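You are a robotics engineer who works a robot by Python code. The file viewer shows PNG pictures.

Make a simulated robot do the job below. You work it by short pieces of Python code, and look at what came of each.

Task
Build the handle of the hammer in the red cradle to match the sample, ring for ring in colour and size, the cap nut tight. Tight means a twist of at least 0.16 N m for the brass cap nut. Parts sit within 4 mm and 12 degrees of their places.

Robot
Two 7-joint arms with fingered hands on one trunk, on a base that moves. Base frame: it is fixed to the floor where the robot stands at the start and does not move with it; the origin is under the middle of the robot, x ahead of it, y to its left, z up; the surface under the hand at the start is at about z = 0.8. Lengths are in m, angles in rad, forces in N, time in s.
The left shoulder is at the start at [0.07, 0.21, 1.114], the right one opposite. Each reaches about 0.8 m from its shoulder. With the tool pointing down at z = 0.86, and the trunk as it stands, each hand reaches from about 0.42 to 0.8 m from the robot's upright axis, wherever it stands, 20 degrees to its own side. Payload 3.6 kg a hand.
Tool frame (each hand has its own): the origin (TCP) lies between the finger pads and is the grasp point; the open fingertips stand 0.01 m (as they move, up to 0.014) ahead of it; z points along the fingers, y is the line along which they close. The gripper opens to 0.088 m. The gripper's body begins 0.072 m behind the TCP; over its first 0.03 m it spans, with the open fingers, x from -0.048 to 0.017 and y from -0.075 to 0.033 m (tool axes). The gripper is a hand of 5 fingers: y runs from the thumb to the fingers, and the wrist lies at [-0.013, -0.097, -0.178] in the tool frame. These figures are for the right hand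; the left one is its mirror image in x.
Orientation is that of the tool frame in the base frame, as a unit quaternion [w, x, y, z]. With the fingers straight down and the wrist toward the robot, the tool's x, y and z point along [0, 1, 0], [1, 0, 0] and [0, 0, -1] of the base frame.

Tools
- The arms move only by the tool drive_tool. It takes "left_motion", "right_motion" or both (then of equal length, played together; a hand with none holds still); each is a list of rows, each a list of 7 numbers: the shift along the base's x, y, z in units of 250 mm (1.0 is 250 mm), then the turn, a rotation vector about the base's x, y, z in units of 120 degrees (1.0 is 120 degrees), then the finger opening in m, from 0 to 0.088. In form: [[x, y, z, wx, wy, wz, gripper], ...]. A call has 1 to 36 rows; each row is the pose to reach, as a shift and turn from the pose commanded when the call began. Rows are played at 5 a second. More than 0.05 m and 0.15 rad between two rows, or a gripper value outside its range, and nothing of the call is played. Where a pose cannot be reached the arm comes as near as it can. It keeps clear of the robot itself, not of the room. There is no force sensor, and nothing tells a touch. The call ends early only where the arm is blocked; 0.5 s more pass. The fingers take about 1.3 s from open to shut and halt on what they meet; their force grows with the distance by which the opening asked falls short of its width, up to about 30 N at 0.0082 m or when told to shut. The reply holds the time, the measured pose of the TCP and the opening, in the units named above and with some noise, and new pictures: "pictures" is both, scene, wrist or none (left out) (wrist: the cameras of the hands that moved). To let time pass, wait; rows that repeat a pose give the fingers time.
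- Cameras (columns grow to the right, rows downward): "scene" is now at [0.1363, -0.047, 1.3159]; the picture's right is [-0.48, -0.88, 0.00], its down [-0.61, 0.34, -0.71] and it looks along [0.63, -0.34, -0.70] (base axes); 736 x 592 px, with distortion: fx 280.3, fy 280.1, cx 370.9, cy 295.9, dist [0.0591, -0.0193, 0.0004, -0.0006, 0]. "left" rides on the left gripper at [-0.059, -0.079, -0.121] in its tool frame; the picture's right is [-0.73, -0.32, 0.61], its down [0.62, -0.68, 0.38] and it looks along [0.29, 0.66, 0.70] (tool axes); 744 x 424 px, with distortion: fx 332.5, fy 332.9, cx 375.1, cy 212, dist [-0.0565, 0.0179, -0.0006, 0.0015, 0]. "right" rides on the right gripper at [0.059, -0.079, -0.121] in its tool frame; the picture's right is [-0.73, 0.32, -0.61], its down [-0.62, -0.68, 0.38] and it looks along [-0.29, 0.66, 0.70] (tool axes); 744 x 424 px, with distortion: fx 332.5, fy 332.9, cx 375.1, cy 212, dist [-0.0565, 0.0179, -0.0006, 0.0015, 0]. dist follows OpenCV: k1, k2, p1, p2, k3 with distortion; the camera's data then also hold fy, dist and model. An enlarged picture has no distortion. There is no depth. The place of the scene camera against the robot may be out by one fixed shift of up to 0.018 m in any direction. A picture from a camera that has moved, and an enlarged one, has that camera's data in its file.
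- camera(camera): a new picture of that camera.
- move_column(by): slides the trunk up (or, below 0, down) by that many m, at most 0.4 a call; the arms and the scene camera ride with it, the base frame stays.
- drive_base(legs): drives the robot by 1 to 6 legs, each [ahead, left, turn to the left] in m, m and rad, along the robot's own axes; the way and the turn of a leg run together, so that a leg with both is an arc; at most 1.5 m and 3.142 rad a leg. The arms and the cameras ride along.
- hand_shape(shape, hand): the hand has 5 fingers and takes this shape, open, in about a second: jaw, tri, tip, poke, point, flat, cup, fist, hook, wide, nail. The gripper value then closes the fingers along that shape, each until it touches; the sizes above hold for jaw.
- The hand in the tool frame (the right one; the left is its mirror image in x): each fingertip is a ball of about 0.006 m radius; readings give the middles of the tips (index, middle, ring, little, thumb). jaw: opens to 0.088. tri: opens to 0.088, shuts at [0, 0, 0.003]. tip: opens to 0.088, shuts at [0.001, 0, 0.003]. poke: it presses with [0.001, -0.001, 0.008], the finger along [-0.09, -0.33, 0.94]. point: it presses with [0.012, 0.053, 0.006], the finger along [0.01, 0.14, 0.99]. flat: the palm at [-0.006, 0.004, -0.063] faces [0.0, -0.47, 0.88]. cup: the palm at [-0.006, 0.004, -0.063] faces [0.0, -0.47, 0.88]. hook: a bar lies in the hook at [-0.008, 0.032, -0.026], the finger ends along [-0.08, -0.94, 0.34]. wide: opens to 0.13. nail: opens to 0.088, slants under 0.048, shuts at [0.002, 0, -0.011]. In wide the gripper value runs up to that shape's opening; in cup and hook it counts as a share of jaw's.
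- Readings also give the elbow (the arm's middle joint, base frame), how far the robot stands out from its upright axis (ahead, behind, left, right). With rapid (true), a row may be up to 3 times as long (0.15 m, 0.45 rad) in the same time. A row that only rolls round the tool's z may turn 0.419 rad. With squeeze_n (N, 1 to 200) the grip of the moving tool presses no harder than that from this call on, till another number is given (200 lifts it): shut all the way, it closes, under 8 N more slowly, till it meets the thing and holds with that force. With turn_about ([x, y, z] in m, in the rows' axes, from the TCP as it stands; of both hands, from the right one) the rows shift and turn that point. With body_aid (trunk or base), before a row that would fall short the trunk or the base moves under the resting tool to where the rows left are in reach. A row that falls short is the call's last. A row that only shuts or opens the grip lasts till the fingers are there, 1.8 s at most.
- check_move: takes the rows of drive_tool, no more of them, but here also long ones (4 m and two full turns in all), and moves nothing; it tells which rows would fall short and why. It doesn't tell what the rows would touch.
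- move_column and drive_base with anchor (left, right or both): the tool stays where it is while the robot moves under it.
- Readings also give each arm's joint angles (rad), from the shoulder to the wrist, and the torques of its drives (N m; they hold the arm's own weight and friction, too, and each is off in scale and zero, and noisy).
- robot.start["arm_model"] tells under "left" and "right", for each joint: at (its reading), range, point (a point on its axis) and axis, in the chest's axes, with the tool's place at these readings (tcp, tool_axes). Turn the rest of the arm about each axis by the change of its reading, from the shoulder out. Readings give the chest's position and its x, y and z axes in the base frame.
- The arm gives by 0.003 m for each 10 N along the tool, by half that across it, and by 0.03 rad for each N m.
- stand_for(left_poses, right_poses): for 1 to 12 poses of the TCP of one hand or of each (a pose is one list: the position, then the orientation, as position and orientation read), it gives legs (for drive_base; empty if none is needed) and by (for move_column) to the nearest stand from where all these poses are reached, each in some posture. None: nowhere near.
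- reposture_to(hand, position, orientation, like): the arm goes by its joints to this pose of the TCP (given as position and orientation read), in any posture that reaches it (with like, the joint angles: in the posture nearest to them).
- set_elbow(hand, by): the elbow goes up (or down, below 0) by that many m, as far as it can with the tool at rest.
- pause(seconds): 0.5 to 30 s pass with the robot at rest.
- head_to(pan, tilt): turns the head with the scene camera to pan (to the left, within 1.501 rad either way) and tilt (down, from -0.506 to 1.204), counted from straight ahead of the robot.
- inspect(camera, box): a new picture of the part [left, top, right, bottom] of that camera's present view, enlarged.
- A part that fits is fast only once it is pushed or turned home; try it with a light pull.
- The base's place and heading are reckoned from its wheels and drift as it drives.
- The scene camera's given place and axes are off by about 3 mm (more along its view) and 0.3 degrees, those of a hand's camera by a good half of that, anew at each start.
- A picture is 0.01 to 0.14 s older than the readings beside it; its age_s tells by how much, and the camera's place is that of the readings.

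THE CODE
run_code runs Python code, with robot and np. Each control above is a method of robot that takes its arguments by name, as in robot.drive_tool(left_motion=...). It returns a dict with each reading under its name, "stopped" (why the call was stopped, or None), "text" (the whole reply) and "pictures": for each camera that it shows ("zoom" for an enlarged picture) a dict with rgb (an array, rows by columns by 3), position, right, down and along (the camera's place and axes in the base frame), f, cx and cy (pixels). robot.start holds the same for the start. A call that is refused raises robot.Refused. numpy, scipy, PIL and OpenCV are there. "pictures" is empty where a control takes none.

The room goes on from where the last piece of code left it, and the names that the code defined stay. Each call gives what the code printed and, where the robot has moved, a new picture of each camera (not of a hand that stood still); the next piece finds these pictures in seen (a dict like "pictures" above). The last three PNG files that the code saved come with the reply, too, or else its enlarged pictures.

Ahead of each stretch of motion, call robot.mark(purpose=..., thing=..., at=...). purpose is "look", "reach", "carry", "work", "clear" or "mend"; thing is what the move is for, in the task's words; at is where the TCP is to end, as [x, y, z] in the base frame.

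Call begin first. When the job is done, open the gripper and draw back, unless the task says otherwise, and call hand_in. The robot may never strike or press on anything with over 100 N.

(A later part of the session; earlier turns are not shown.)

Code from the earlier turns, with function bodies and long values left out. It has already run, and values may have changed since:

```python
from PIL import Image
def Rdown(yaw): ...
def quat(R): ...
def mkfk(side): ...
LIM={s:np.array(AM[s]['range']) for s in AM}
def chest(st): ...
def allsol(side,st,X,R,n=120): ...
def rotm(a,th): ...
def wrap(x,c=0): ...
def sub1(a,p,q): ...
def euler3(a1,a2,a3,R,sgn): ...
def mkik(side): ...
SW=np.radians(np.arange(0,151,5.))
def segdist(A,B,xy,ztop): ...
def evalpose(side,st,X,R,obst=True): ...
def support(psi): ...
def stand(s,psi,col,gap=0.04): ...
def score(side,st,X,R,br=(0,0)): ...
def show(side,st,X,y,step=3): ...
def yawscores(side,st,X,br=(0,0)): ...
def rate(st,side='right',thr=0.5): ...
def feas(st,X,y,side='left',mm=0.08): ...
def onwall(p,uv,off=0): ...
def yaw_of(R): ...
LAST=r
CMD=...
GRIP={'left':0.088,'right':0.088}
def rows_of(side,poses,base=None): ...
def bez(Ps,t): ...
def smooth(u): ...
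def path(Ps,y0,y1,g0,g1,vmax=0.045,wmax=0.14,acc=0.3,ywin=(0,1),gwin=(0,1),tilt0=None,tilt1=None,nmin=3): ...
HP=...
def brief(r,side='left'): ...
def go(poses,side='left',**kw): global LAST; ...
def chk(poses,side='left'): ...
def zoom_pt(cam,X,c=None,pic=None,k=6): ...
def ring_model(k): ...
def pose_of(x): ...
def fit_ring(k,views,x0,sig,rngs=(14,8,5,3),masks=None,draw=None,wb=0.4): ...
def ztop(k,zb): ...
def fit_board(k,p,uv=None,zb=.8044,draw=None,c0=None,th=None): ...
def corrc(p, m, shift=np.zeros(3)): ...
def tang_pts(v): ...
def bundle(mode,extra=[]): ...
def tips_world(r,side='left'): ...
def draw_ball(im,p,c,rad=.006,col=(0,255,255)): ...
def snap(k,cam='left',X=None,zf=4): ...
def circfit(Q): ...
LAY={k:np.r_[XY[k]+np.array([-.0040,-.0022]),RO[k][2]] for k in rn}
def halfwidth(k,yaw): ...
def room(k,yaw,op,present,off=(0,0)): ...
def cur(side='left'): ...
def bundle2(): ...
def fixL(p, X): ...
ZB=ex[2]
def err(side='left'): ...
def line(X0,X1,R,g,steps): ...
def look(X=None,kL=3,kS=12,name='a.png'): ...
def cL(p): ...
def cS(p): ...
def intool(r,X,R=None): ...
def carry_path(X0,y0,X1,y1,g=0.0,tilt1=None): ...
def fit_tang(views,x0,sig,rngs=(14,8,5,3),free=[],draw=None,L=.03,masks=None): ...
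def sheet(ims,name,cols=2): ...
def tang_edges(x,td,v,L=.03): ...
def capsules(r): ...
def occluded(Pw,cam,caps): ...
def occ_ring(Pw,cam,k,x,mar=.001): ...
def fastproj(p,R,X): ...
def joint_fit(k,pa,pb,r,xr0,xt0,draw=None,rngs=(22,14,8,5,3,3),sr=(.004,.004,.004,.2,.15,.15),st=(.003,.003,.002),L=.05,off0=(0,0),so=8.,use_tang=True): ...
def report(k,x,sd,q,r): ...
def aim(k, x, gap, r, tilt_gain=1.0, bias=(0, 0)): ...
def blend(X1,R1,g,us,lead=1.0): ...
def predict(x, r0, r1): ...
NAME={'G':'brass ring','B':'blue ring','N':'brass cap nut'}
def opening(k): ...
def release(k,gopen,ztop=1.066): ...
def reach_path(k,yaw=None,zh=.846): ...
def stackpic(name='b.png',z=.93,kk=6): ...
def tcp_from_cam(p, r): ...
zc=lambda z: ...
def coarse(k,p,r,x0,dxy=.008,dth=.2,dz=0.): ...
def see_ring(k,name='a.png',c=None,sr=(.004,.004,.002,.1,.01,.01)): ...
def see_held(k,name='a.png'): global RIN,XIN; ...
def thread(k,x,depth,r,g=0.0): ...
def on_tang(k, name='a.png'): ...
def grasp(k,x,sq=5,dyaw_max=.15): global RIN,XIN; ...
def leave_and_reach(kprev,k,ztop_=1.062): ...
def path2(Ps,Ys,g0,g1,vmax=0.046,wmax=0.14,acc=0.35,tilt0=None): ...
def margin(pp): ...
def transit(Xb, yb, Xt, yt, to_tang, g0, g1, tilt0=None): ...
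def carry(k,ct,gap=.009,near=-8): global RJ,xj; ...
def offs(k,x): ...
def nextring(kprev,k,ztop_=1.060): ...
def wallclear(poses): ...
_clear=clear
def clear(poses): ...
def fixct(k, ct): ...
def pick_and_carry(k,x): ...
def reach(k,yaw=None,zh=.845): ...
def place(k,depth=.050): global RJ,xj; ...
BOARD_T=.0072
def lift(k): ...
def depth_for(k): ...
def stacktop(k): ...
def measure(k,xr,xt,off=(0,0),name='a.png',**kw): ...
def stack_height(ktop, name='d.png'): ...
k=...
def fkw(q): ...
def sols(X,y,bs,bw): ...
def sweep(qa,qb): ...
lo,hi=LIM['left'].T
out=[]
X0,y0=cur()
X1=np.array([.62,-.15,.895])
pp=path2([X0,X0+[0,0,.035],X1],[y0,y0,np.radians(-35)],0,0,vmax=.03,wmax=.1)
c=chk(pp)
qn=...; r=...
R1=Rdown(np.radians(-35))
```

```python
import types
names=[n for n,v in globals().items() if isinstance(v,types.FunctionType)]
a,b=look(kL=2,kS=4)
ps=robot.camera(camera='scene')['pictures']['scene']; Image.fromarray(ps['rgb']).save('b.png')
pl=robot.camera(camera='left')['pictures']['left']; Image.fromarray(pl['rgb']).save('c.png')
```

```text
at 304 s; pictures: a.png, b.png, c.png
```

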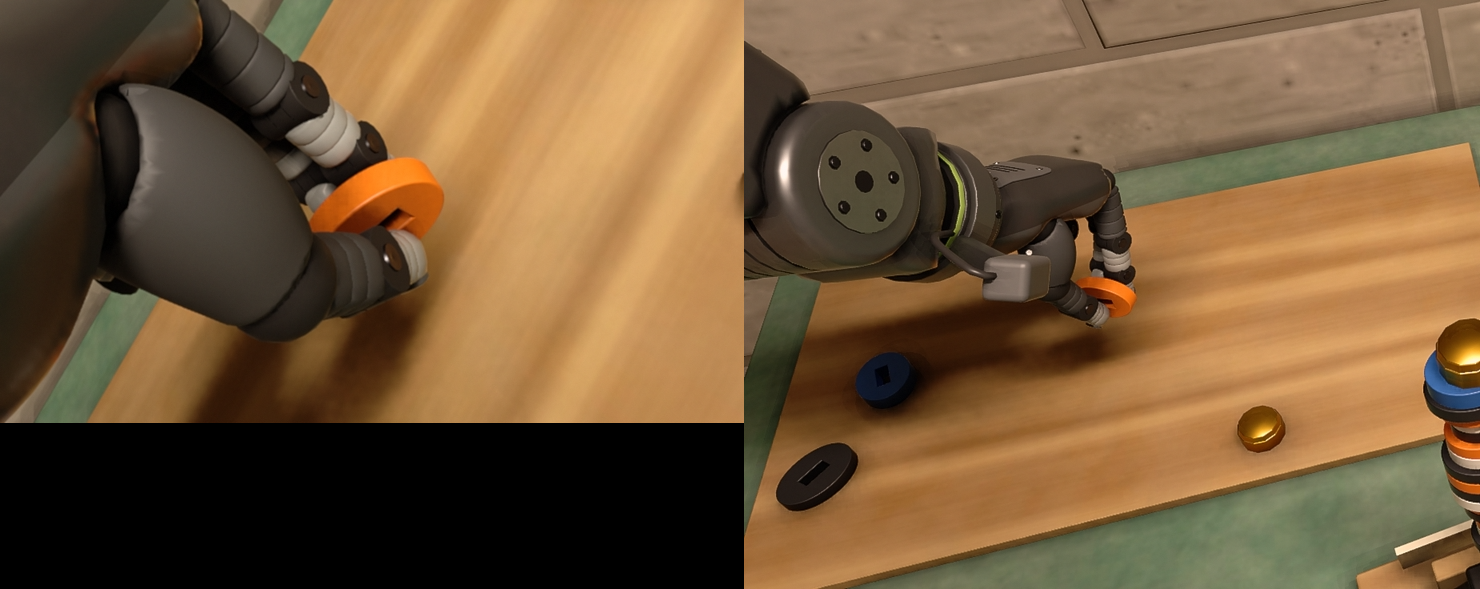

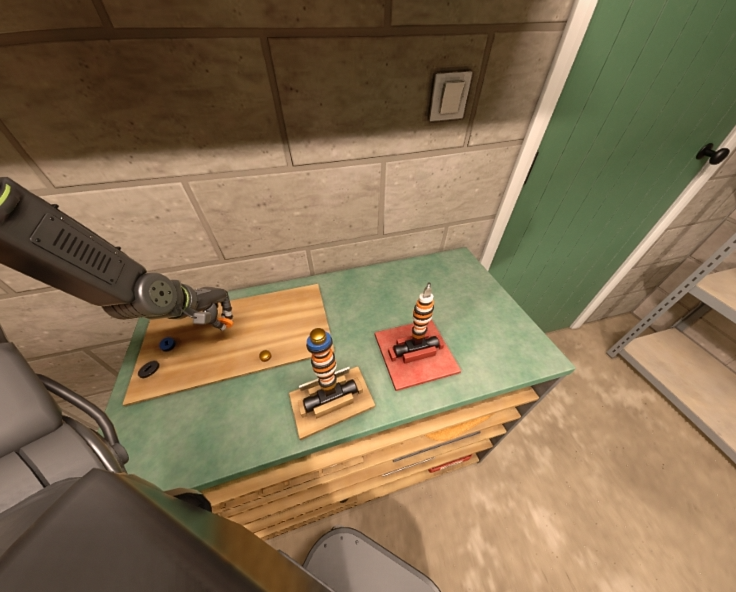

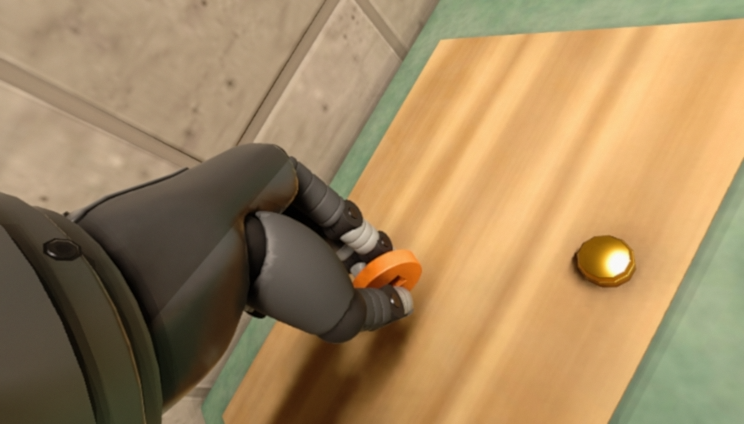

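```python
print({j:(v if not isinstance(v,dict) else v) for j,v in list(robot.start['arm_model']['left'].items())})
for bs in (0,1):
  for bw in (0,1):
    Q,o=sols([.62,-.15,.895],-35,bs,bw)
    print('branch',bs,bw)
    for i in range(0,len(SW),2):
        if o['ms'][bs][i]>-.0 and o['mw'][bw][i]>0: print(int(np.degrees(SW[i])),Q[i].round(2),round(o['ms'][bs][i],2),round(o['mw'][bw][i],2),fkw(Q[i:i+1])[2][0,3].round(3))
```

```text
{'at': [2.21081, 0.29758, -1.7277, 1.48842, 1.57708, -1.41145, 1.19101], 'range': [[-1.15192, 2.96706], [-0.40143, 2.56563], [-2.56563, 2.56563], [0.03491, 2.51327], [-2.86234, 2.86234], [-1.41372, 1.41372], [-3.00197, 3.00197]], 'point': [[0.0673, 0.1437, 0.0001], [0.0673, 0.2117, 0.0001], [0.1377, 0.2387, 0.0527], [0.3116, 0.2743, 0.1771], [0.3691, 0.1997, 0.2026], [0.4458, 0.0181, 0.2217], [0.4791, 0.018, 0.1779]], 'axis': [[0.0, -1.0, 0.0012], [-0.5992, 0.001, 0.8006], [-0.7654, -0.2939, -0.5725], [0.5551, 0.1484, -0.8184], [-0.3874, 0.9169, -0.0964], [-0.7396, -0.3715, -0.5613], [-0.6049, 0.0012, 0.7963]], 'slides': [False, False, False, False, False, False, False], 'tcp': [0.5434, 0.0053, 0.0443], 'tool_axes': [[0.0001, 1.0, -0.0014], [1.0, -0.0001, 0.0039], [0.0039, -0.0014, -1.0]]}
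branch 0 0
0 [ 2.43  0.74  2.48  2.   -0.86 -0.53 -2.94] 0.09 0.07 [ 0.472 -0.09   1.355]
20 [ 2.69  0.96  2.48  2.   -0.53 -0.33  2.79] 0.09 0.21 [ 0.461 -0.01   1.342]
29 [ 2.87  1.08  2.43  2.   -0.16 -0.28  2.31] 0.1 0.69 [0.452 0.027 1.326]
90 [-1.05  1.14  0.78  2.    0.93 -0.8   0.53] 0.1 0.62 [0.368 0.138 1.136]
100 [-0.84  1.04  0.69  2.    0.92 -0.92  0.41] 0.31 0.5 [0.354 0.134 1.098]
110 [-0.68  0.93  0.66  2.    0.89 -1.04  0.3 ] 0.47 0.38 [0.34  0.122 1.061]
119 [-0.55  0.81  0.65  2.    0.85 -1.15  0.19] 0.6 0.26 [0.328 0.103 1.026]
130 [-0.43  0.7   0.67  2.    0.8  -1.26  0.08] 0.73 0.15 [0.318 0.079 0.995]
140 [-0.31  0.59  0.7   2.    0.74 -1.37 -0.03] 0.84 0.05 [0.309 0.049 0.968]
branch 0 1
0 [2.43 0.74 2.48 2.   2.28 0.53 0.2 ] 0.09 0.58 [ 0.472 -0.09   1.355]
10 [ 2.55  0.85  2.49  2.    2.4   0.42 -0.02] 0.08 0.47 [ 0.468 -0.049  1.352]
20 [ 2.69  0.96  2.48  2.    2.61  0.33 -0.35] 0.09 0.25 [ 0.461 -0.01   1.342]
90 [-1.05  1.14  0.78  2.   -2.21  0.8  -2.61] 0.1 0.39 [0.368 0.138 1.136]
100 [-0.84  1.04  0.69  2.   -2.22  0.92 -2.73] 0.31 0.27 [0.354 0.134 1.098]
110 [-0.68  0.93  0.66  2.   -2.25  1.04 -2.84] 0.47 0.16 [0.34  0.122 1.061]
119 [-0.55  0.81  0.65  2.   -2.29  1.15 -2.95] 0.6 0.05 [0.328 0.103 1.026]
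branch 1 0
0 [-0.72  2.4  -0.66  2.   -0.86 -0.53 -2.94] 0.16 0.07 [ 0.472 -0.09   1.355]
20 [-0.45  2.18 -0.67  2.   -0.53 -0.33  2.79] 0.39 0.21 [ 0.461 -0.01   1.342]
29 [-0.27  2.07 -0.72  2.   -0.16 -0.28  2.31] 0.5 0.69 [0.452 0.027 1.326]
40 [-0.04  1.96 -0.83  2.    0.27 -0.29  1.77] 0.6 1.13 [0.441 0.059 1.304]
50 [ 0.3   1.88 -1.05  2.    0.6  -0.35  1.33] 0.69 1.06 [0.428 0.088 1.277]
59 [ 0.79  1.83 -1.42  2.    0.78 -0.45  1.04] 0.74 0.97 [0.414 0.11  1.246]
70 [ 1.35  1.84 -1.86  2.    0.88 -0.56  0.83] 0.7 0.85 [0.399 0.126 1.211]
80 [ 1.79  1.9  -2.19  2.    0.92 -0.68  0.66] 0.38 0.74 [0.384 0.136 1.174]
90 [ 2.09  2.   -2.36  2.    0.93 -0.8   0.53] 0.2 0.62 [0.368 0.138 1.136]
100 [ 2.3   2.1  -2.45  2.    0.92 -0.92  0.41] 0.12 0.5 [0.354 0.134 1.098]
110 [ 2.46  2.22 -2.48  2.    0.89 -1.04  0.3 ] 0.08 0.38 [0.34  0.122 1.061]
119 [ 2.59  2.33 -2.49  2.    0.85 -1.15  0.19] 0.08 0.26 [0.328 0.103 1.026]
130 [ 2.72  2.44 -2.47  2.    0.8  -1.26  0.08] 0.09 0.15 [0.318 0.079 0.995]
140 [ 2.83  2.56 -2.44  2.    0.74 -1.37 -0.03] 0.01 0.05 [0.309 0.049 0.968]
branch 1 1
0 [-0.72  2.4  -0.66  2.    2.28  0.53  0.2 ] 0.16 0.58 [ 0.472 -0.09   1.355]
10 [-0.59  2.29 -0.65  2.    2.4   0.42 -0.02] 0.28 0.47 [ 0.468 -0.049  1.352]
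20 [-0.45  2.18 -0.67  2.    2.61  0.33 -0.35] 0.39 0.25 [ 0.461 -0.01   1.342]
50 [ 0.3   1.88 -1.05  2.   -2.54  0.35 -1.81] 0.69 0.32 [0.428 0.088 1.277]
59 [ 0.79  1.83 -1.42  2.   -2.36  0.45 -2.11] 0.74 0.5 [0.414 0.11  1.246]
70 [ 1.35  1.84 -1.86  2.   -2.26  0.56 -2.32] 0.7 0.6 [0.399 0.126 1.211]
80 [ 1.79  1.9  -2.19  2.   -2.22  0.68 -2.48] 0.38 0.53 [0.384 0.136 1.174]
90 [ 2.09  2.   -2.36  2.   -2.21  0.8  -2.61] 0.2 0.39 [0.368 0.138 1.136]
100 [ 2.3   2.1  -2.45  2.   -2.22  0.92 -2.73] 0.12 0.27 [0.354 0.134 1.098]
110 [ 2.46  2.22 -2.48  2.   -2.25  1.04 -2.84] 0.08 0.16 [0.34  0.122 1.061]
119 [ 2.59  2.33 -2.49  2.   -2.29  1.15 -2.95] 0.08 0.05 [0.328 0.103 1.026]
at 304 s; pictures: none, as the robot has not moved
```

```python
qa=np.array(LAST['left_joint angles'])
def sweep2(qa,qb):
    X,R,Ps=fkw(qa+np.linspace(0,1,40)[:,None]*(qb-qa)); return sweep(qa,qb),round(float(X[:,2].min()-min(X[0,2],X[-1,2])),3)
print(sweep2(qa,np.array([1.59,1.87,-2.05,2.0,0.9,-0.62,0.74])))
Q,o=sols([.62,-.15,.895],-35,1,0)
for i in range(len(SW)):
    if o['ms'][1][i]>0.1 and o['mw'][0][i]>0.1: print(int(np.degrees(SW[i])),Q[i].round(2),sweep2(qa,Q[i]))
print(len(SW),SW[:3])
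```

```text
((0.059, 0.867, 10, 0.131, [0.16, 0.363]), -0.004)
20 [-0.45  2.18 -0.67  2.   -0.53 -0.33  2.79] ((0.07, 0.838, 19, 0.131, [0.149, 0.359]), -0.021)
25 [-0.37  2.12 -0.68  2.   -0.36 -0.3   2.57] ((0.067, 0.841, 18, 0.131, [0.149, 0.359]), -0.019)
29 [-0.27  2.07 -0.72  2.   -0.16 -0.28  2.31] ((0.063, 0.845, 17, 0.131, [0.149, 0.357]), -0.016)
35 [-0.17  2.01 -0.76  2.    0.06 -0.27  2.04] ((0.058, 0.849, 15, 0.131, [0.15, 0.357]), -0.013)
40 [-0.04  1.96 -0.83  2.    0.27 -0.29  1.77] ((0.054, 0.854, 14, 0.131, [0.152, 0.359]), -0.01)
45 [ 0.11  1.92 -0.92  2.    0.45 -0.31  1.53] ((0.049, 0.859, 13, 0.131, [0.156, 0.36]), -0.007)
50 [ 0.3   1.88 -1.05  2.    0.6  -0.35  1.33] ((0.044, 0.864, 12, 0.131, [0.158, 0.36]), -0.005)
55 [ 0.53  1.85 -1.22  2.    0.71 -0.4   1.17] ((0.041, 0.867, 12, 0.131, [0.158, 0.36]), -0.004)
59 [ 0.79  1.83 -1.42  2.    0.78 -0.45  1.04] ((0.041, 0.869, 11, 0.131, [0.158, 0.36]), -0.003)
65 [ 1.08  1.83 -1.65  2.    0.84 -0.5   0.92] ((0.044, 0.869, 11, 0.131, [0.158, 0.36]), -0.003)
70 [ 1.35  1.84 -1.86  2.    0.88 -0.56  0.83] ((0.051, 0.869, 11, 0.131, [0.158, 0.36]), -0.004)
75 [ 1.59  1.87 -2.05  2.    0.9  -0.62  0.74] ((0.059, 0.869, 10, 0.131, [0.158, 0.36]), -0.005)
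80 [ 1.79  1.9  -2.19  2.    0.92 -0.68  0.66] ((0.068, 0.87, 10, 0.131, [0.158, 0.36]), -0.005)
85 [ 1.95  1.95 -2.29  2.    0.93 -0.74  0.6 ] ((0.078, 0.87, 9, 0.129, [0.158, 0.36]), -0.005)
90 [ 2.09  2.   -2.36  2.    0.93 -0.8   0.53] ((0.088, 0.871, 8, 0.128, [0.158, 0.36]), -0.004)
95 [ 2.2   2.05 -2.41  2.    0.93 -0.86  0.47] ((0.099, 0.872, 7, 0.127, [0.158, 0.36]), -0.004)
100 [ 2.3   2.1  -2.45  2.    0.92 -0.92  0.41] ((0.111, 0.873, 6, 0.125, [0.158, 0.36]), -0.004)
31 [0.     0.0873 0.1745]
at 304 s; pictures: none, as the robot has not moved
```

```python
robot.mark(purpose='mend',thing=NAME['O1'],at=[.62,-.15,.895])
Xr=np.array([.62,-.15,.895]); Rr=Rdown(np.radians(-35)); Q,o=sols(Xr,-35,1,0); done=None
for sw in (70,65,80,60,55,50,45):
    i=int(round(sw/5))
    try:
        r=robot.reposture_to(hand='left',position=list(map(float,Xr)),orientation=list(map(float,quat(Rr))),like=list(map(float,Q[i])))
        LAST=r; CMD['left']=[Xr,Rr]; done=sw; brief(r); print(r['text'][:400]); break
    except robot.Refused as e: print(sw,'refused',e)
```

```text
70 refused it found no way there; nothing moved
65 refused it found no way there; nothing moved
80 refused it found no way there; nothing moved
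60 refused it found no way there; nothing moved
55 refused it found no way there; nothing moved
50 refused it found no way there; nothing moved
45 refused it found no way there; nothing moved
at 304 s; pictures: scene
```

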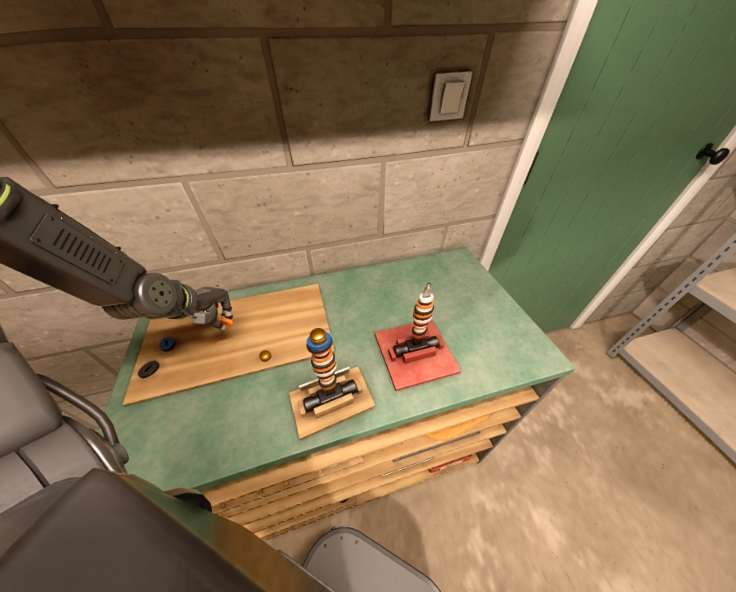

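```python
done=None
for Xr,yw in (([.62,-.15,.93],-35),([.60,-.15,.96],-35)):
    Xr=np.array(Xr); Rr=Rdown(np.radians(yw)); Q,o=sols(Xr,yw,1,0)
    for sw in (70,60):
        i=int(round(sw/5)); s=sweep2(qa,Q[i]); print(Xr,Q[i].round(2),s)
        try:
            robot.mark(purpose='mend',thing=NAME['O1'],at=list(map(float,Xr)))
            r=robot.reposture_to(hand='left',position=list(map(float,Xr)),orientation=list(map(float,quat(Rr))),like=list(map(float,Q[i])))
            LAST=r; CMD['left']=[Xr,Rr]; done=sw; brief(r); print(r['text'][:400]); break
        except robot.Refused as e: print(sw,'refused',e)
    if done: break
```

```text
[ 0.62 -0.15  0.93] [ 1.16  1.88 -1.61  2.05  1.   -0.59  0.77] ((0.039, 0.88, 10, 0.131, [0.158, 0.361]), 0.0)
70 refused it found no way there; nothing moved
[ 0.62 -0.15  0.93] [ 0.7   1.9  -1.27  2.05  0.93 -0.47  0.94] ((0.036, 0.88, 11, 0.131, [0.158, 0.361]), 0.0)
60 refused it found no way there; nothing moved
[ 0.6  -0.15  0.96] [ 1.07  1.96 -1.47  2.16  1.04 -0.63  0.79] ((0.038, 0.88, 11, 0.131, [0.151, 0.359]), 0.0)
70 refused it found no way there; nothing moved
[ 0.6  -0.15  0.96] [ 0.7   2.   -1.22  2.16  0.99 -0.5   0.94] ((0.039, 0.88, 11, 0.131, [0.151, 0.359]), 0.0)
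60 refused it found no way there; nothing moved
at 304 s; pictures: scene
```

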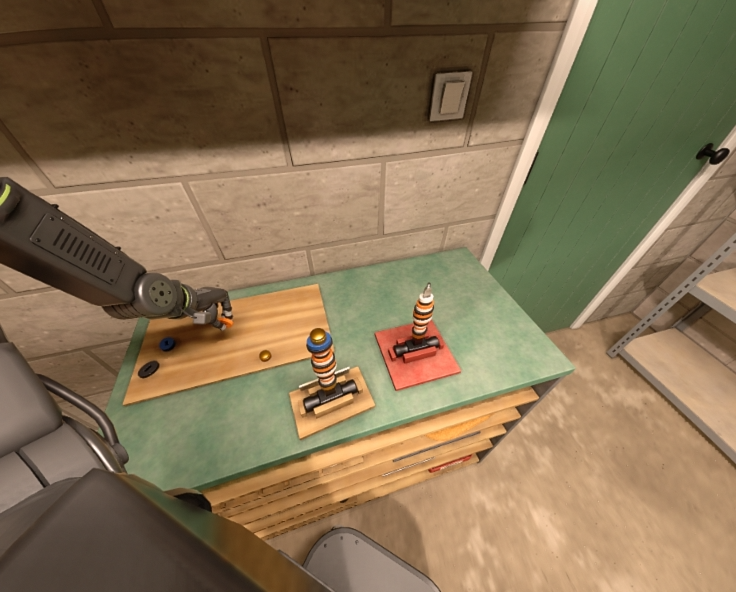

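```python
for z in (.895,.86,.82):
    Q,o=sols([.62,-.15,z],-35,1,1); print(z,Q[[2,3,4,5]].round(2))
    Q,o=sols([.63,-.157,z],-35,1,0); print('   usual',Q[[13,14,15,16]].round(2))
R0=CMD['left'][1]; X0=CMD['left'][0]
print(chk([(np.r_[X0[:2],z],R0,0) for z in (.88,.855,.835,.825,.82)]))
print(BOARD_T,ZB,opening('O1'))
pic=robot.camera(camera='left')['pictures']['left']; print(tcp_from_cam(pic,LAST),LAST['left_position'])
```

```text
0.895 [[-0.59  2.29 -0.65  2.    2.4   0.42 -0.02]
 [-0.52  2.23 -0.66  2.    2.49  0.37 -0.17]
 [-0.45  2.18 -0.67  2.    2.61  0.33 -0.35]
 [-0.37  2.12 -0.68  2.    2.78  0.3  -0.57]]
   usual [[ 1.02  1.79 -1.58  1.96  0.87 -0.5   0.91]
 [ 1.33  1.8  -1.84  1.96  0.9  -0.56  0.82]
 [ 1.6   1.83 -2.05  1.96  0.92 -0.62  0.74]
 [ 1.83  1.87 -2.21  1.96  0.94 -0.68  0.66]]
0.86 [[-0.73  2.22 -0.56  1.94  2.44  0.46 -0.09]
 [-0.66  2.16 -0.56  1.94  2.52  0.42 -0.22]
 [-0.59  2.1  -0.57  1.94  2.62  0.38 -0.38]
 [-0.51  2.04 -0.58  1.94  2.75  0.35 -0.57]]
   usual [[ 1.3   1.74 -1.92  1.9   0.75 -0.47  0.98]
 [ 1.64  1.77 -2.2   1.9   0.8  -0.52  0.87]
 [ 1.88  1.82 -2.38  1.9   0.83 -0.58  0.77]
 [ 2.05  1.87 -2.49  1.9   0.85 -0.63  0.69]]
0.82 [[-0.92  2.15 -0.42  1.86  2.47  0.5  -0.13]
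 [-0.86  2.09 -0.41  1.86  2.53  0.46 -0.26]
 [-0.81  2.03 -0.4   1.86  2.6   0.42 -0.4 ]
 [-0.74  1.96 -0.41  1.86  2.7   0.39 -0.56]]
   usual [[ 1.89  1.71 -2.56  1.82  0.62 -0.44  1.04]
 [ 2.09  1.77 -2.7   1.82  0.68 -0.48  0.92]
 [ 2.21  1.83 -2.76  1.82  0.73 -0.53  0.81]
 [ 2.29  1.89 -2.79  1.82  0.76 -0.58  0.71]]
every row is in reach
0.0072 0.8115176466150987 0.038570641499205006
[ 0.6196 -0.1524  0.894 ] [0.6185, -0.1519, 0.8948]
at 304 s; pictures: scene
```

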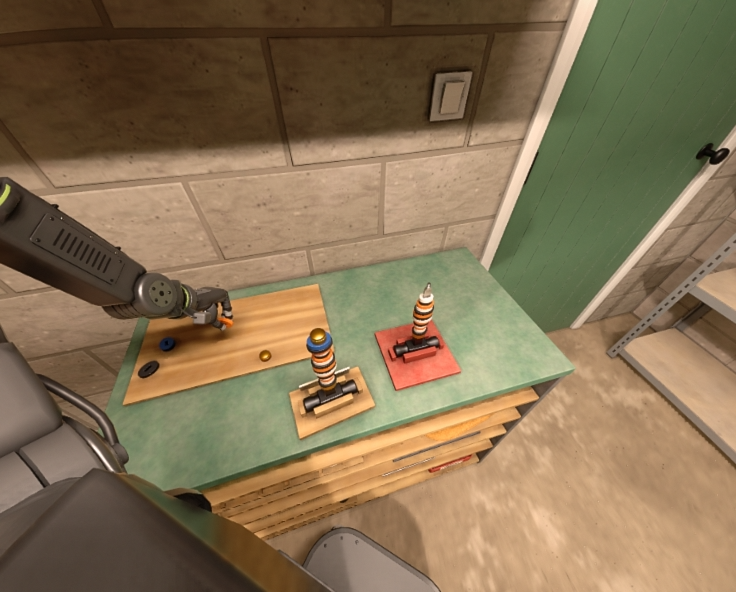

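```python
R0=CMD['left'][1]; X0=CMD['left'][0].copy(); ey=R0[:,1]; g=opening('O1')
robot.mark(purpose='mend',thing=NAME['O1'],at=[.62,-.15,.8205])
r=go([(np.r_[X0[:2],z],R0,0) for z in (.885,.865,.845,.832,.825,.8215,.8203)])
print(r['left_fingertips'],r['left_joint torques'])
pic=robot.camera(camera='left')['pictures']['left']; print(tcp_from_cam(pic,LAST))
a,b=look(kL=3,kS=12)
```

```text
t 305.9 stop None pos [0.6197, -0.1515, 0.8194] err mm [-0.3 -1.5 -0.9] rot err [-0.0062 -0.0055  0.0005] yaw -35.0 gap 0.0023
   q [-0.805, 2.032, -0.422, 1.862, 2.566, 0.443, -0.346] elbow [0.4879, -0.0154, 1.278] chest [-0.0023, -0.1965, 1.2081]
[[-0.0071, 0.0014, 0.0032], [0.0082, 0.0012, 0.0039], [0.0209, -0.0043, -0.0538], [0.031, -0.0048, -0.058], [0.0005, -0.0152, 0.0031]] [7.95, 6.91, 2.98, -0.35, 0.41, 0.5, -0.37]
[ 0.6211 -0.1521  0.8192]
at 306 s; pictures: scene, left, a.png
```

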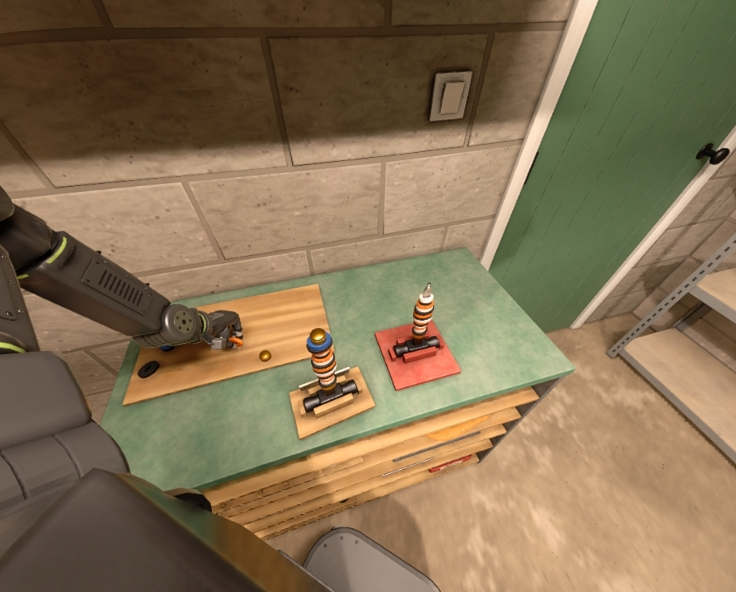

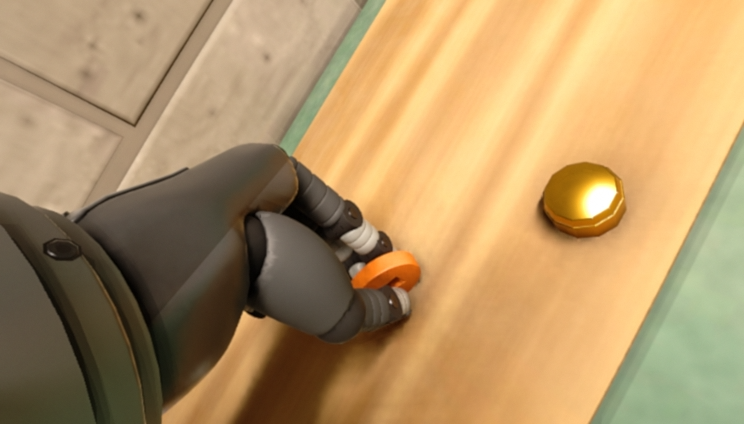

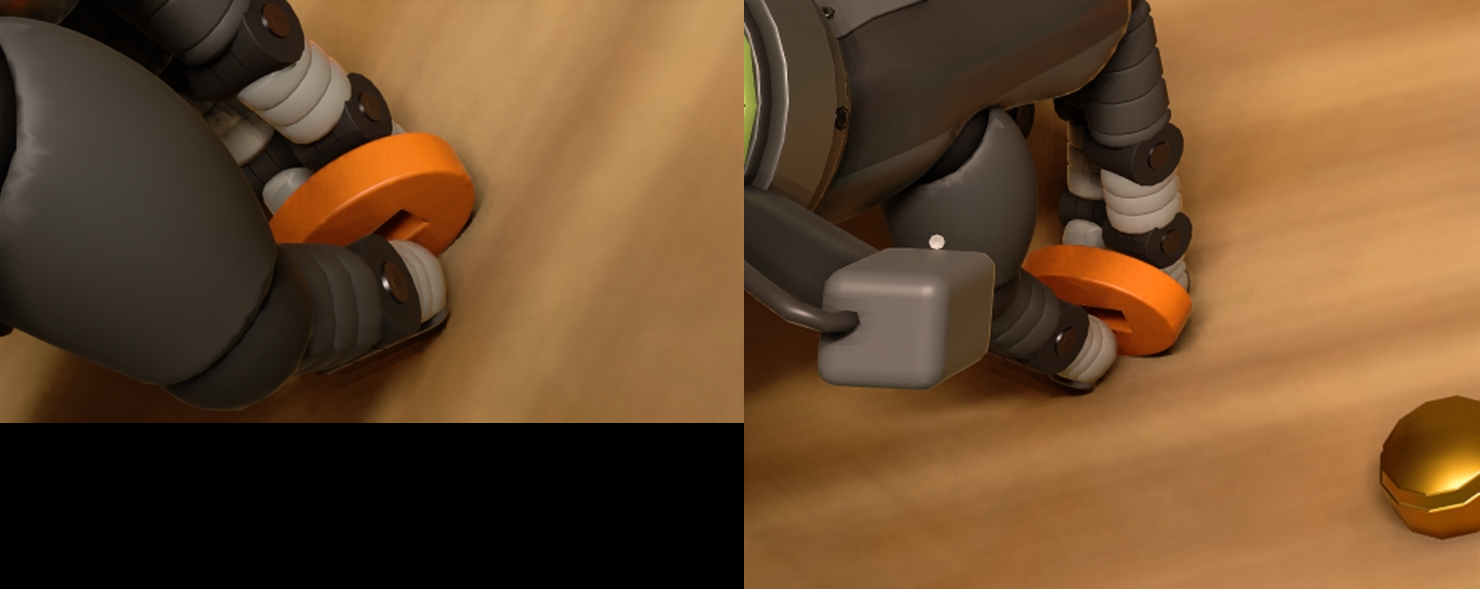

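```python
X0=CMD['left'][0].copy()
r=go([(X0,R0,g+.004)])
print(r['left_fingertips'])
a,b=look(kL=3,kS=12)
```

```text
t 307.4 stop None pos [0.6195, -0.1516, 0.8192] err mm [-0.5 -1.6 -1.1] rot err [-0.0062 -0.0055  0.0005] yaw -35.0 gap 0.0427
   q [-0.805, 2.032, -0.422, 1.862, 2.566, 0.443, -0.346] elbow [0.4879, -0.0154, 1.278] chest [-0.0023, -0.1966, 1.2081]
[[-0.0073, 0.0273, 0.0025], [0.0077, 0.0271, 0.0036], [0.0203, -0.0061, -0.0465], [0.0302, -0.0077, -0.0522], [-0.0002, -0.0295, 0.0022]]
at 307 s; pictures: scene, left, a.png
```

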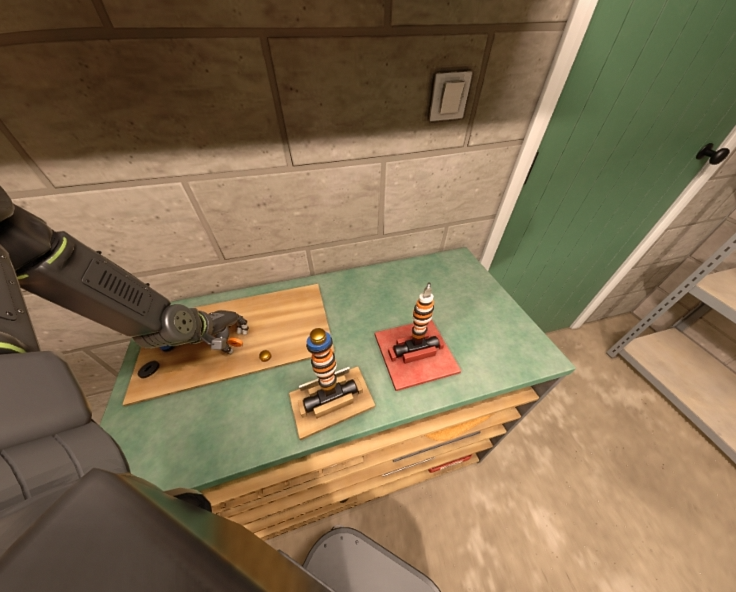

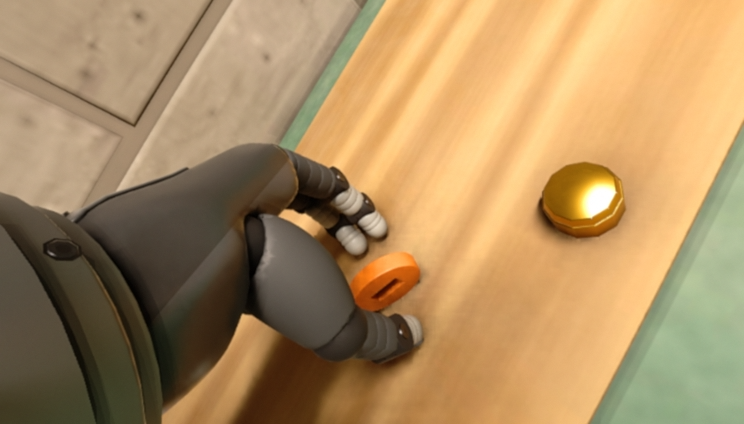

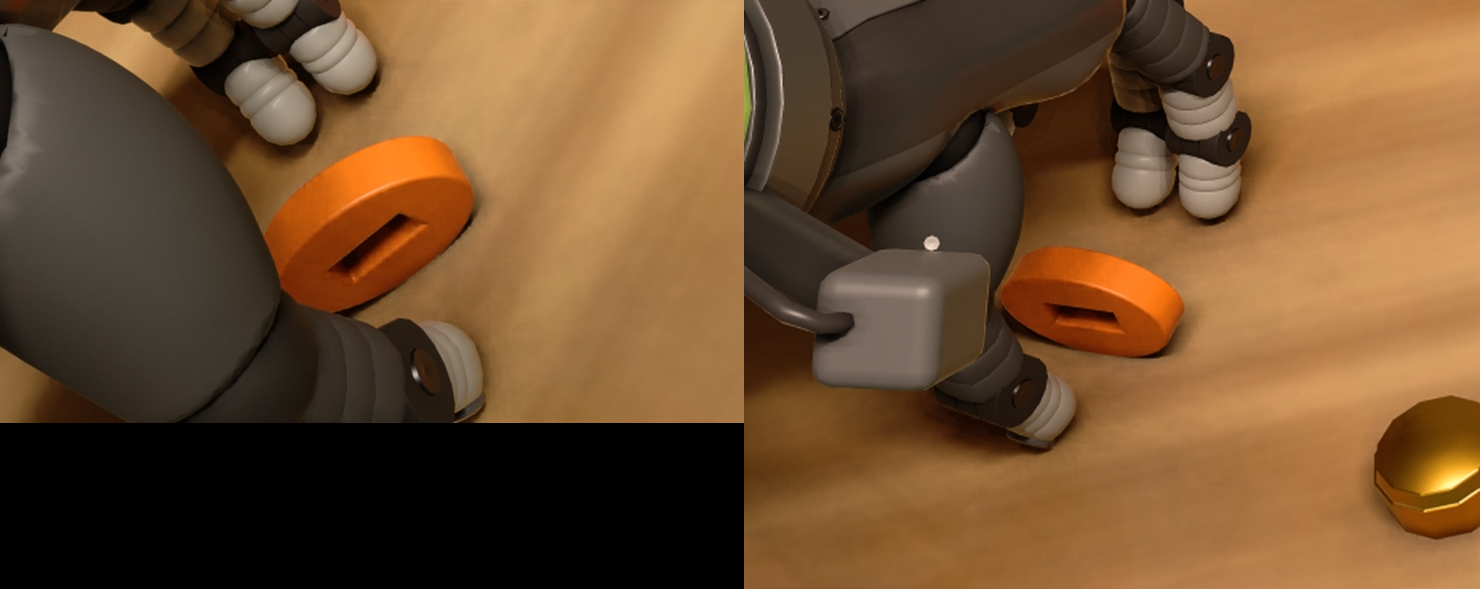

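```python
X0=CMD['left'][0].copy(); g2=GRIP['left']
robot.mark(purpose='mend',thing=NAME['O1'],at=list(map(float,X0+ey*.027+[0,0,.016])))
pp=[(X0+ey*s+[0,0,z],R0,g2) for s,z in ((.002,.006),(.007,.013),(.013,.016),(.018,.016),(.022,.016),(.025,.016),(.027,.017))]
r=go(pp)
a,b=look(kL=3,kS=12)
```

```text
t 309.2 stop None pos [0.641, -0.167, 0.8364] err mm [-1.1 -1.5 -0.9] rot err [-0.0026 -0.0036  0.0005] yaw -35.0 gap 0.0425
   q [-0.796, 2.079, -0.386, 1.817, 2.592, 0.368, -0.318] elbow [0.4917, -0.0287, 1.2837] chest [-0.0022, -0.197, 1.2088]
at 309 s; pictures: scene, left, a.png
```

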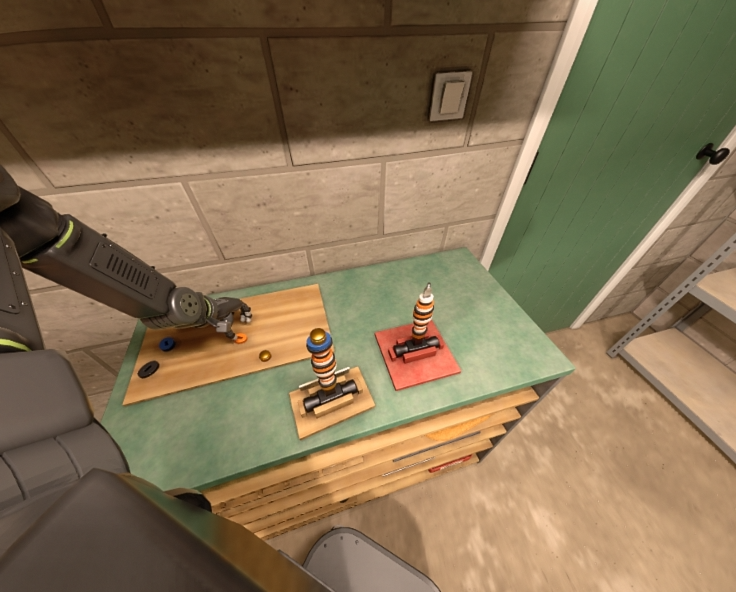

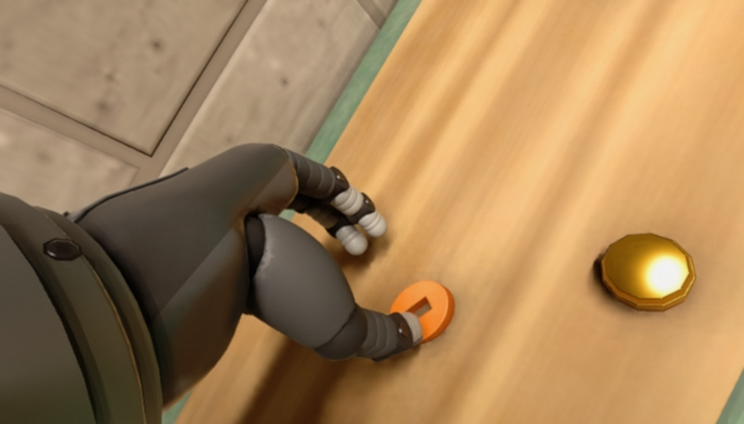

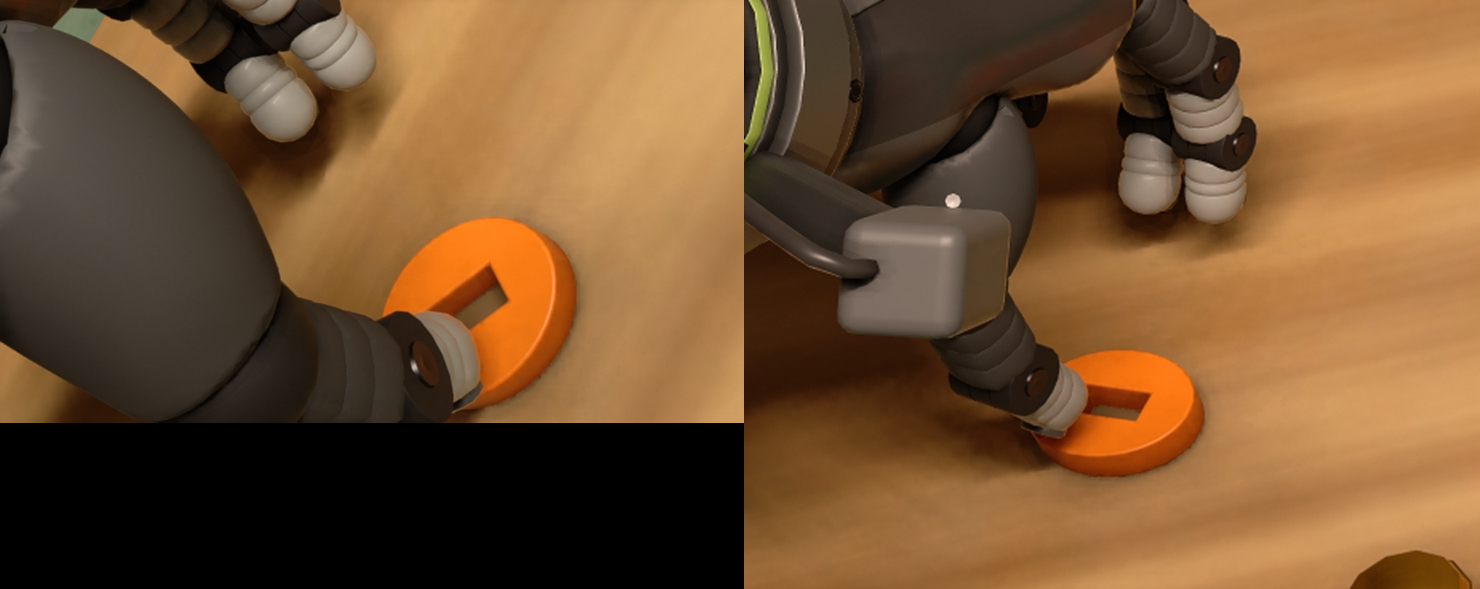

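```python
Xm=np.array(LAST['left_position']); c=Xm-ey*.0155; LAY['O1']=np.array([c[0],c[1],np.radians(-35+90)])
x,p=see_ring('O1'); LAY['O1']=np.array([x[0],x[1],x[3]]); print(LAY['O1'],np.degrees(x[3]))
yw=np.degrees(x[3])-90; print('pick yaw',yw)
X0=CMD['left'][0].copy(); X1=np.r_[x[:2]+[.0005,.003],.89]
robot.mark(purpose='mend',thing=NAME['O1'],at=list(map(float,X1)))
r=go(line(X0,X1,R0,g,[.008,.018,.02,.01]))
qa=np.array(LAST['left_joint angles']); done=None
Xr=X1.copy(); Rr=Rdown(np.radians(yw)); Q,o=sols(Xr,yw,1,0)
for sw in (70,65,60):
    i=int(round(sw/5)); s=sweep2(qa,Q[i]); print(Xr,Q[i].round(2),s)
    try:
        r=robot.reposture_to(hand='left',position=list(map(float,Xr)),orientation=list(map(float,quat(Rr))),like=list(map(float,Q[i])))
        LAST=r; CMD['left']=[Xr,Rr]; done=sw; brief(r); print(r['text'][:400]); break
    except robot.Refused as e: print(sw,'refused',e)
```

```text
O1 seen [ 0.6292 -0.1596  0.819 ] vs plan mm [ 0.9 -1.5 -0.4] dyaw 2.3 tilt [ 0. -0.] 91/96 in tool [ -0.7 -14.   17.3]
[ 0.6292 -0.1596  0.9994] 57.25894500195417
pick yaw -32.74105499804583
t 310.5 stop None pos [0.6305, -0.1582, 0.8898] err mm [ 0.8 -1.6 -0.2] rot err [-0.0071 -0.0037  0.0032] yaw -34.8 gap 0.0385
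   q [-0.511, 2.18, -0.627, 1.962, 2.55, 0.342, -0.26] elbow [0.4681, -0.0244, 1.3389] chest [-0.0024, -0.1969, 1.2088]
[ 0.6297 -0.1566  0.89  ] [ 1.36  1.79 -1.88  1.97  0.84 -0.58  0.9 ] ((0.056, 0.86, 11, 0.122, [0.157, 0.353]), -0.006)
t 313.6 stop None pos [0.6303, -0.1573, 0.8904] err mm [ 0.6 -0.7  0.4] rot err [ 0.0008  0.0027 -0.0005] yaw -32.8 gap 0.0385
   q [1.255, 1.806, -1.782, 1.976, 0.852, -0.559, 0.915] elbow [0.4088, 0.1164, 1.2108] chest [-0.0017, -0.1962, 1.2051]
time_s: 313.6
left_position: [0.6303, -0.1573, 0.8904]
left_orientation: [-0.001, 0.878, 0.479, -0.001]
left_finger_gap: 0.0385
left_shape: tri
left_fingertips: [[-0.0068, 0.0242, 0.0034], [0.0069, 0.0248, 0.002], [0.0208, -0.0051, -0.0458], [0.0302, -0.0077, -0.0522], [-0.0004, -0.0261, 0.0015]]
left_joint angles: [1.255, 1.806, -1.782, 1.976, 0.852, -0.559, 0.915]
left_joint torques: [5.22, 3.61
at 314 s; pictures: scene, left, a.png
```

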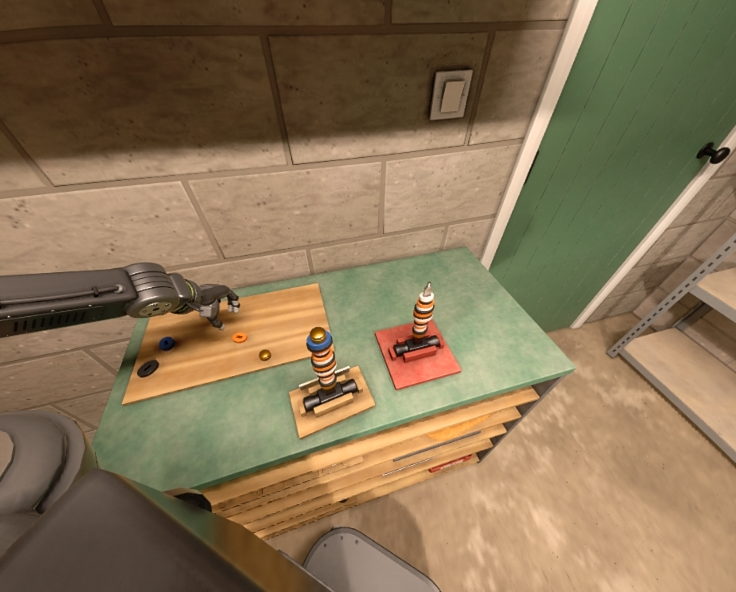

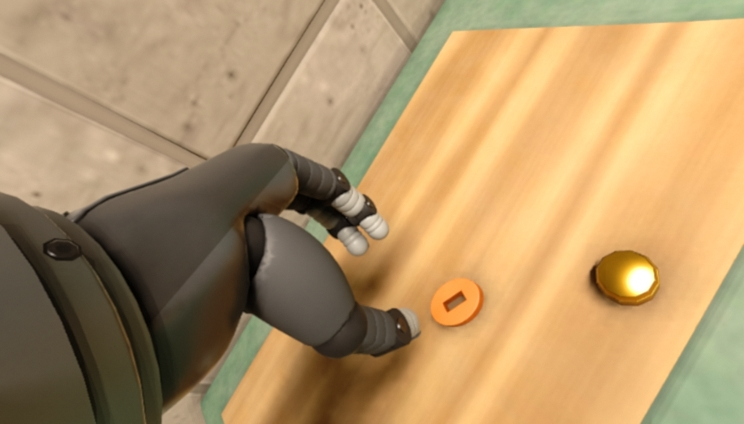

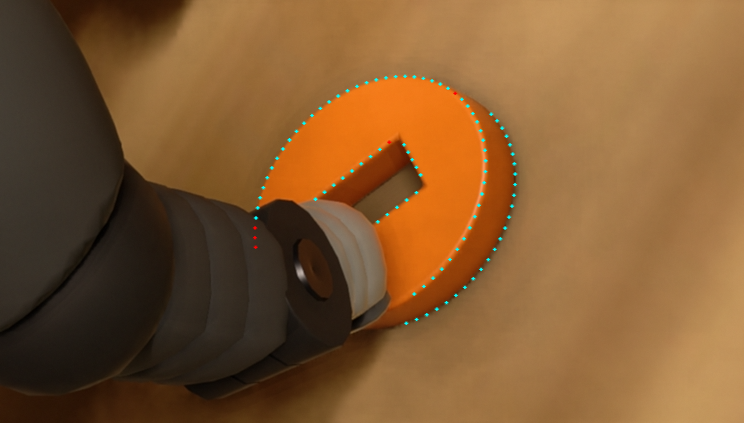

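```python
X0,R0=CMD['left']; X0=X0.copy(); X1=np.r_[X0[:2],.845]
robot.mark(purpose='reach',thing=NAME['O1'],at=[*map(float,LAY['O1'][:2]),0.819])
r=go(line(X0,X1,R0,g,[.009,.016,.014,.006]))
xk,p=see_ring('O1')
```

```text
t 314.9 stop None pos [0.6301, -0.1561, 0.8448] err mm [ 0.4  0.5 -0.2] rot err [-0.001   0.0018 -0.0005] yaw -32.8 gap 0.0385
   q [1.241, 1.724, -1.911, 1.897, 0.625, -0.461, 1.14] elbow [0.4222, 0.1005, 1.2025] chest [-0.0017, -0.1963, 1.2051]
O1 seen [ 0.629  -0.1592  0.8183] vs plan mm [-0.2  0.5 -1.1] dyaw 0.0 tilt [ 0. -0.] 112/118 in tool [-3.1  0.8 26.5]
at 315 s; pictures: scene, left, a.png
```

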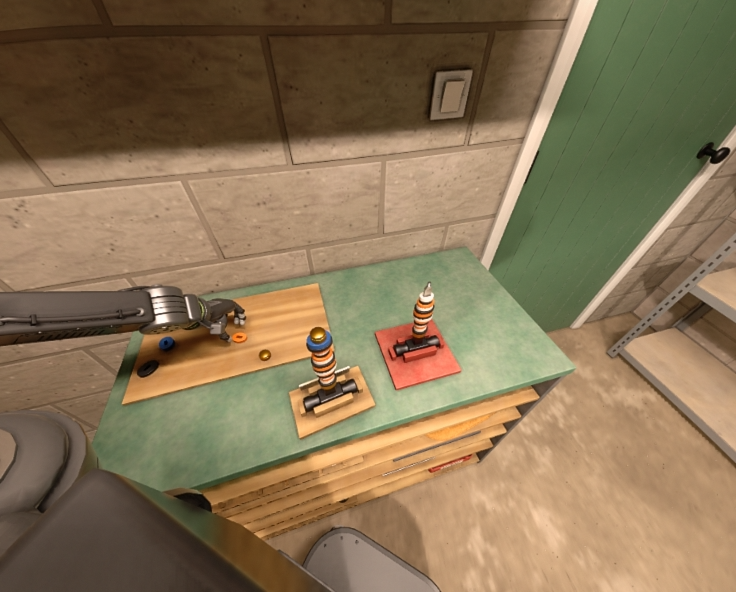

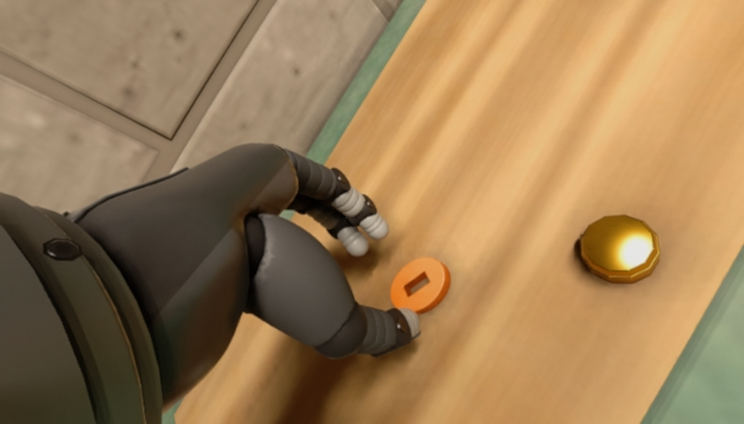

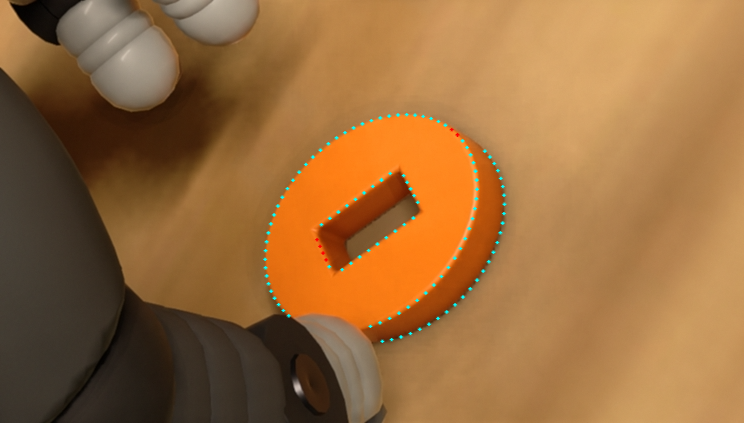

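```python
xj=pick_and_carry('O1',xk)
```

```text
t 317.6 stop None pos [0.6288, -0.1604, 0.82] err mm [-0.5 -1.   1.9] rot err [-0.001   0.0018 -0.0031] yaw -32.9 gap 0.0216
   q [1.234, 1.66, -1.979, 1.845, 0.478, -0.424, 1.302] elbow [0.4371, 0.0853, 1.1918] chest [-0.0017, -0.1963, 1.2051]
   tips [[-0.0063, 0.0163, 0.0047], [0.0084, 0.0175, 0.003]] [0.0006, -0.0182, 0.0015] tau [5.93, 3.99, 5.86, 1.29, 0.33, 0.17, -0.39]
O1 held [ 0.6285 -0.1593  0.8188] moved mm [-0.4 -0.2  0.4] dyaw -1.4 tilt [ 0.9 -0.8] 76/84 in tool [ 0.7 -0.8  1.2]
t 318.9 stop None pos [0.6285, -0.1606, 0.8358] err mm [-0.8 -1.2 -0.3] rot err [-0.001   0.0018 -0.0031] yaw -32.9 gap 0.0216
   q [1.23, 1.698, -1.925, 1.883, 0.574, -0.456, 1.199] elbow [0.4312, 0.0926, 1.2011] chest [-0.0019, -0.1963, 1.2051]
   tips [[-0.0063, 0.0163, 0.0047], [0.0071, 0.0164, 0.0022]] [0.0006, -0.0182, 0.0015]
O1 held [ 0.6312 -0.1594  0.8347] moved mm [3.  0.1 0. ] dyaw 0.9 tilt [ 1.4 -2.7] 67/75 in tool [2.4 1.6 1.1]
   ct [1.4 1.6 2.4] tilt 3.1
transit 15 (0, 15, -0.08) margin 0.18 arm clear 0.104 hand clear [0.062 0.049]
t 323.4 stop None pos [0.4203, -0.5391, 1.0566] err mm [0.6 0.1 0.1] rot err [ 0.0002  0.0028 -0.0038] yaw -7.0 gap 0.0001
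   q [2.208, 0.278, -2.272, 1.803, 1.517, -1.319, 2.147] elbow [0.4136, -0.2652, 1.3719] chest [-0.0035, -0.1977, 1.2086]
   tips [[-0.0068, 0.0, 0.0024], [0.0075, 0.0011, 0.0029]] [0.0008, -0.004, 0.0015]
O1 bottom-tang: long 6.74 narrow 1.95 mm, over stud top 9.7 mm; dyaw -2.3 tilt [ 4.  -3.3] sd [0.58 0.27 0.7 ] ['8/14', '64/68', '16/25', '76/78']
   tang [ 0.4197 -0.5399  1.0214] scene off [-0.3  0. ] ring in tool [5.3 1.1 1.3]
at 323 s; pictures: scene, left, c.png, a.png
```

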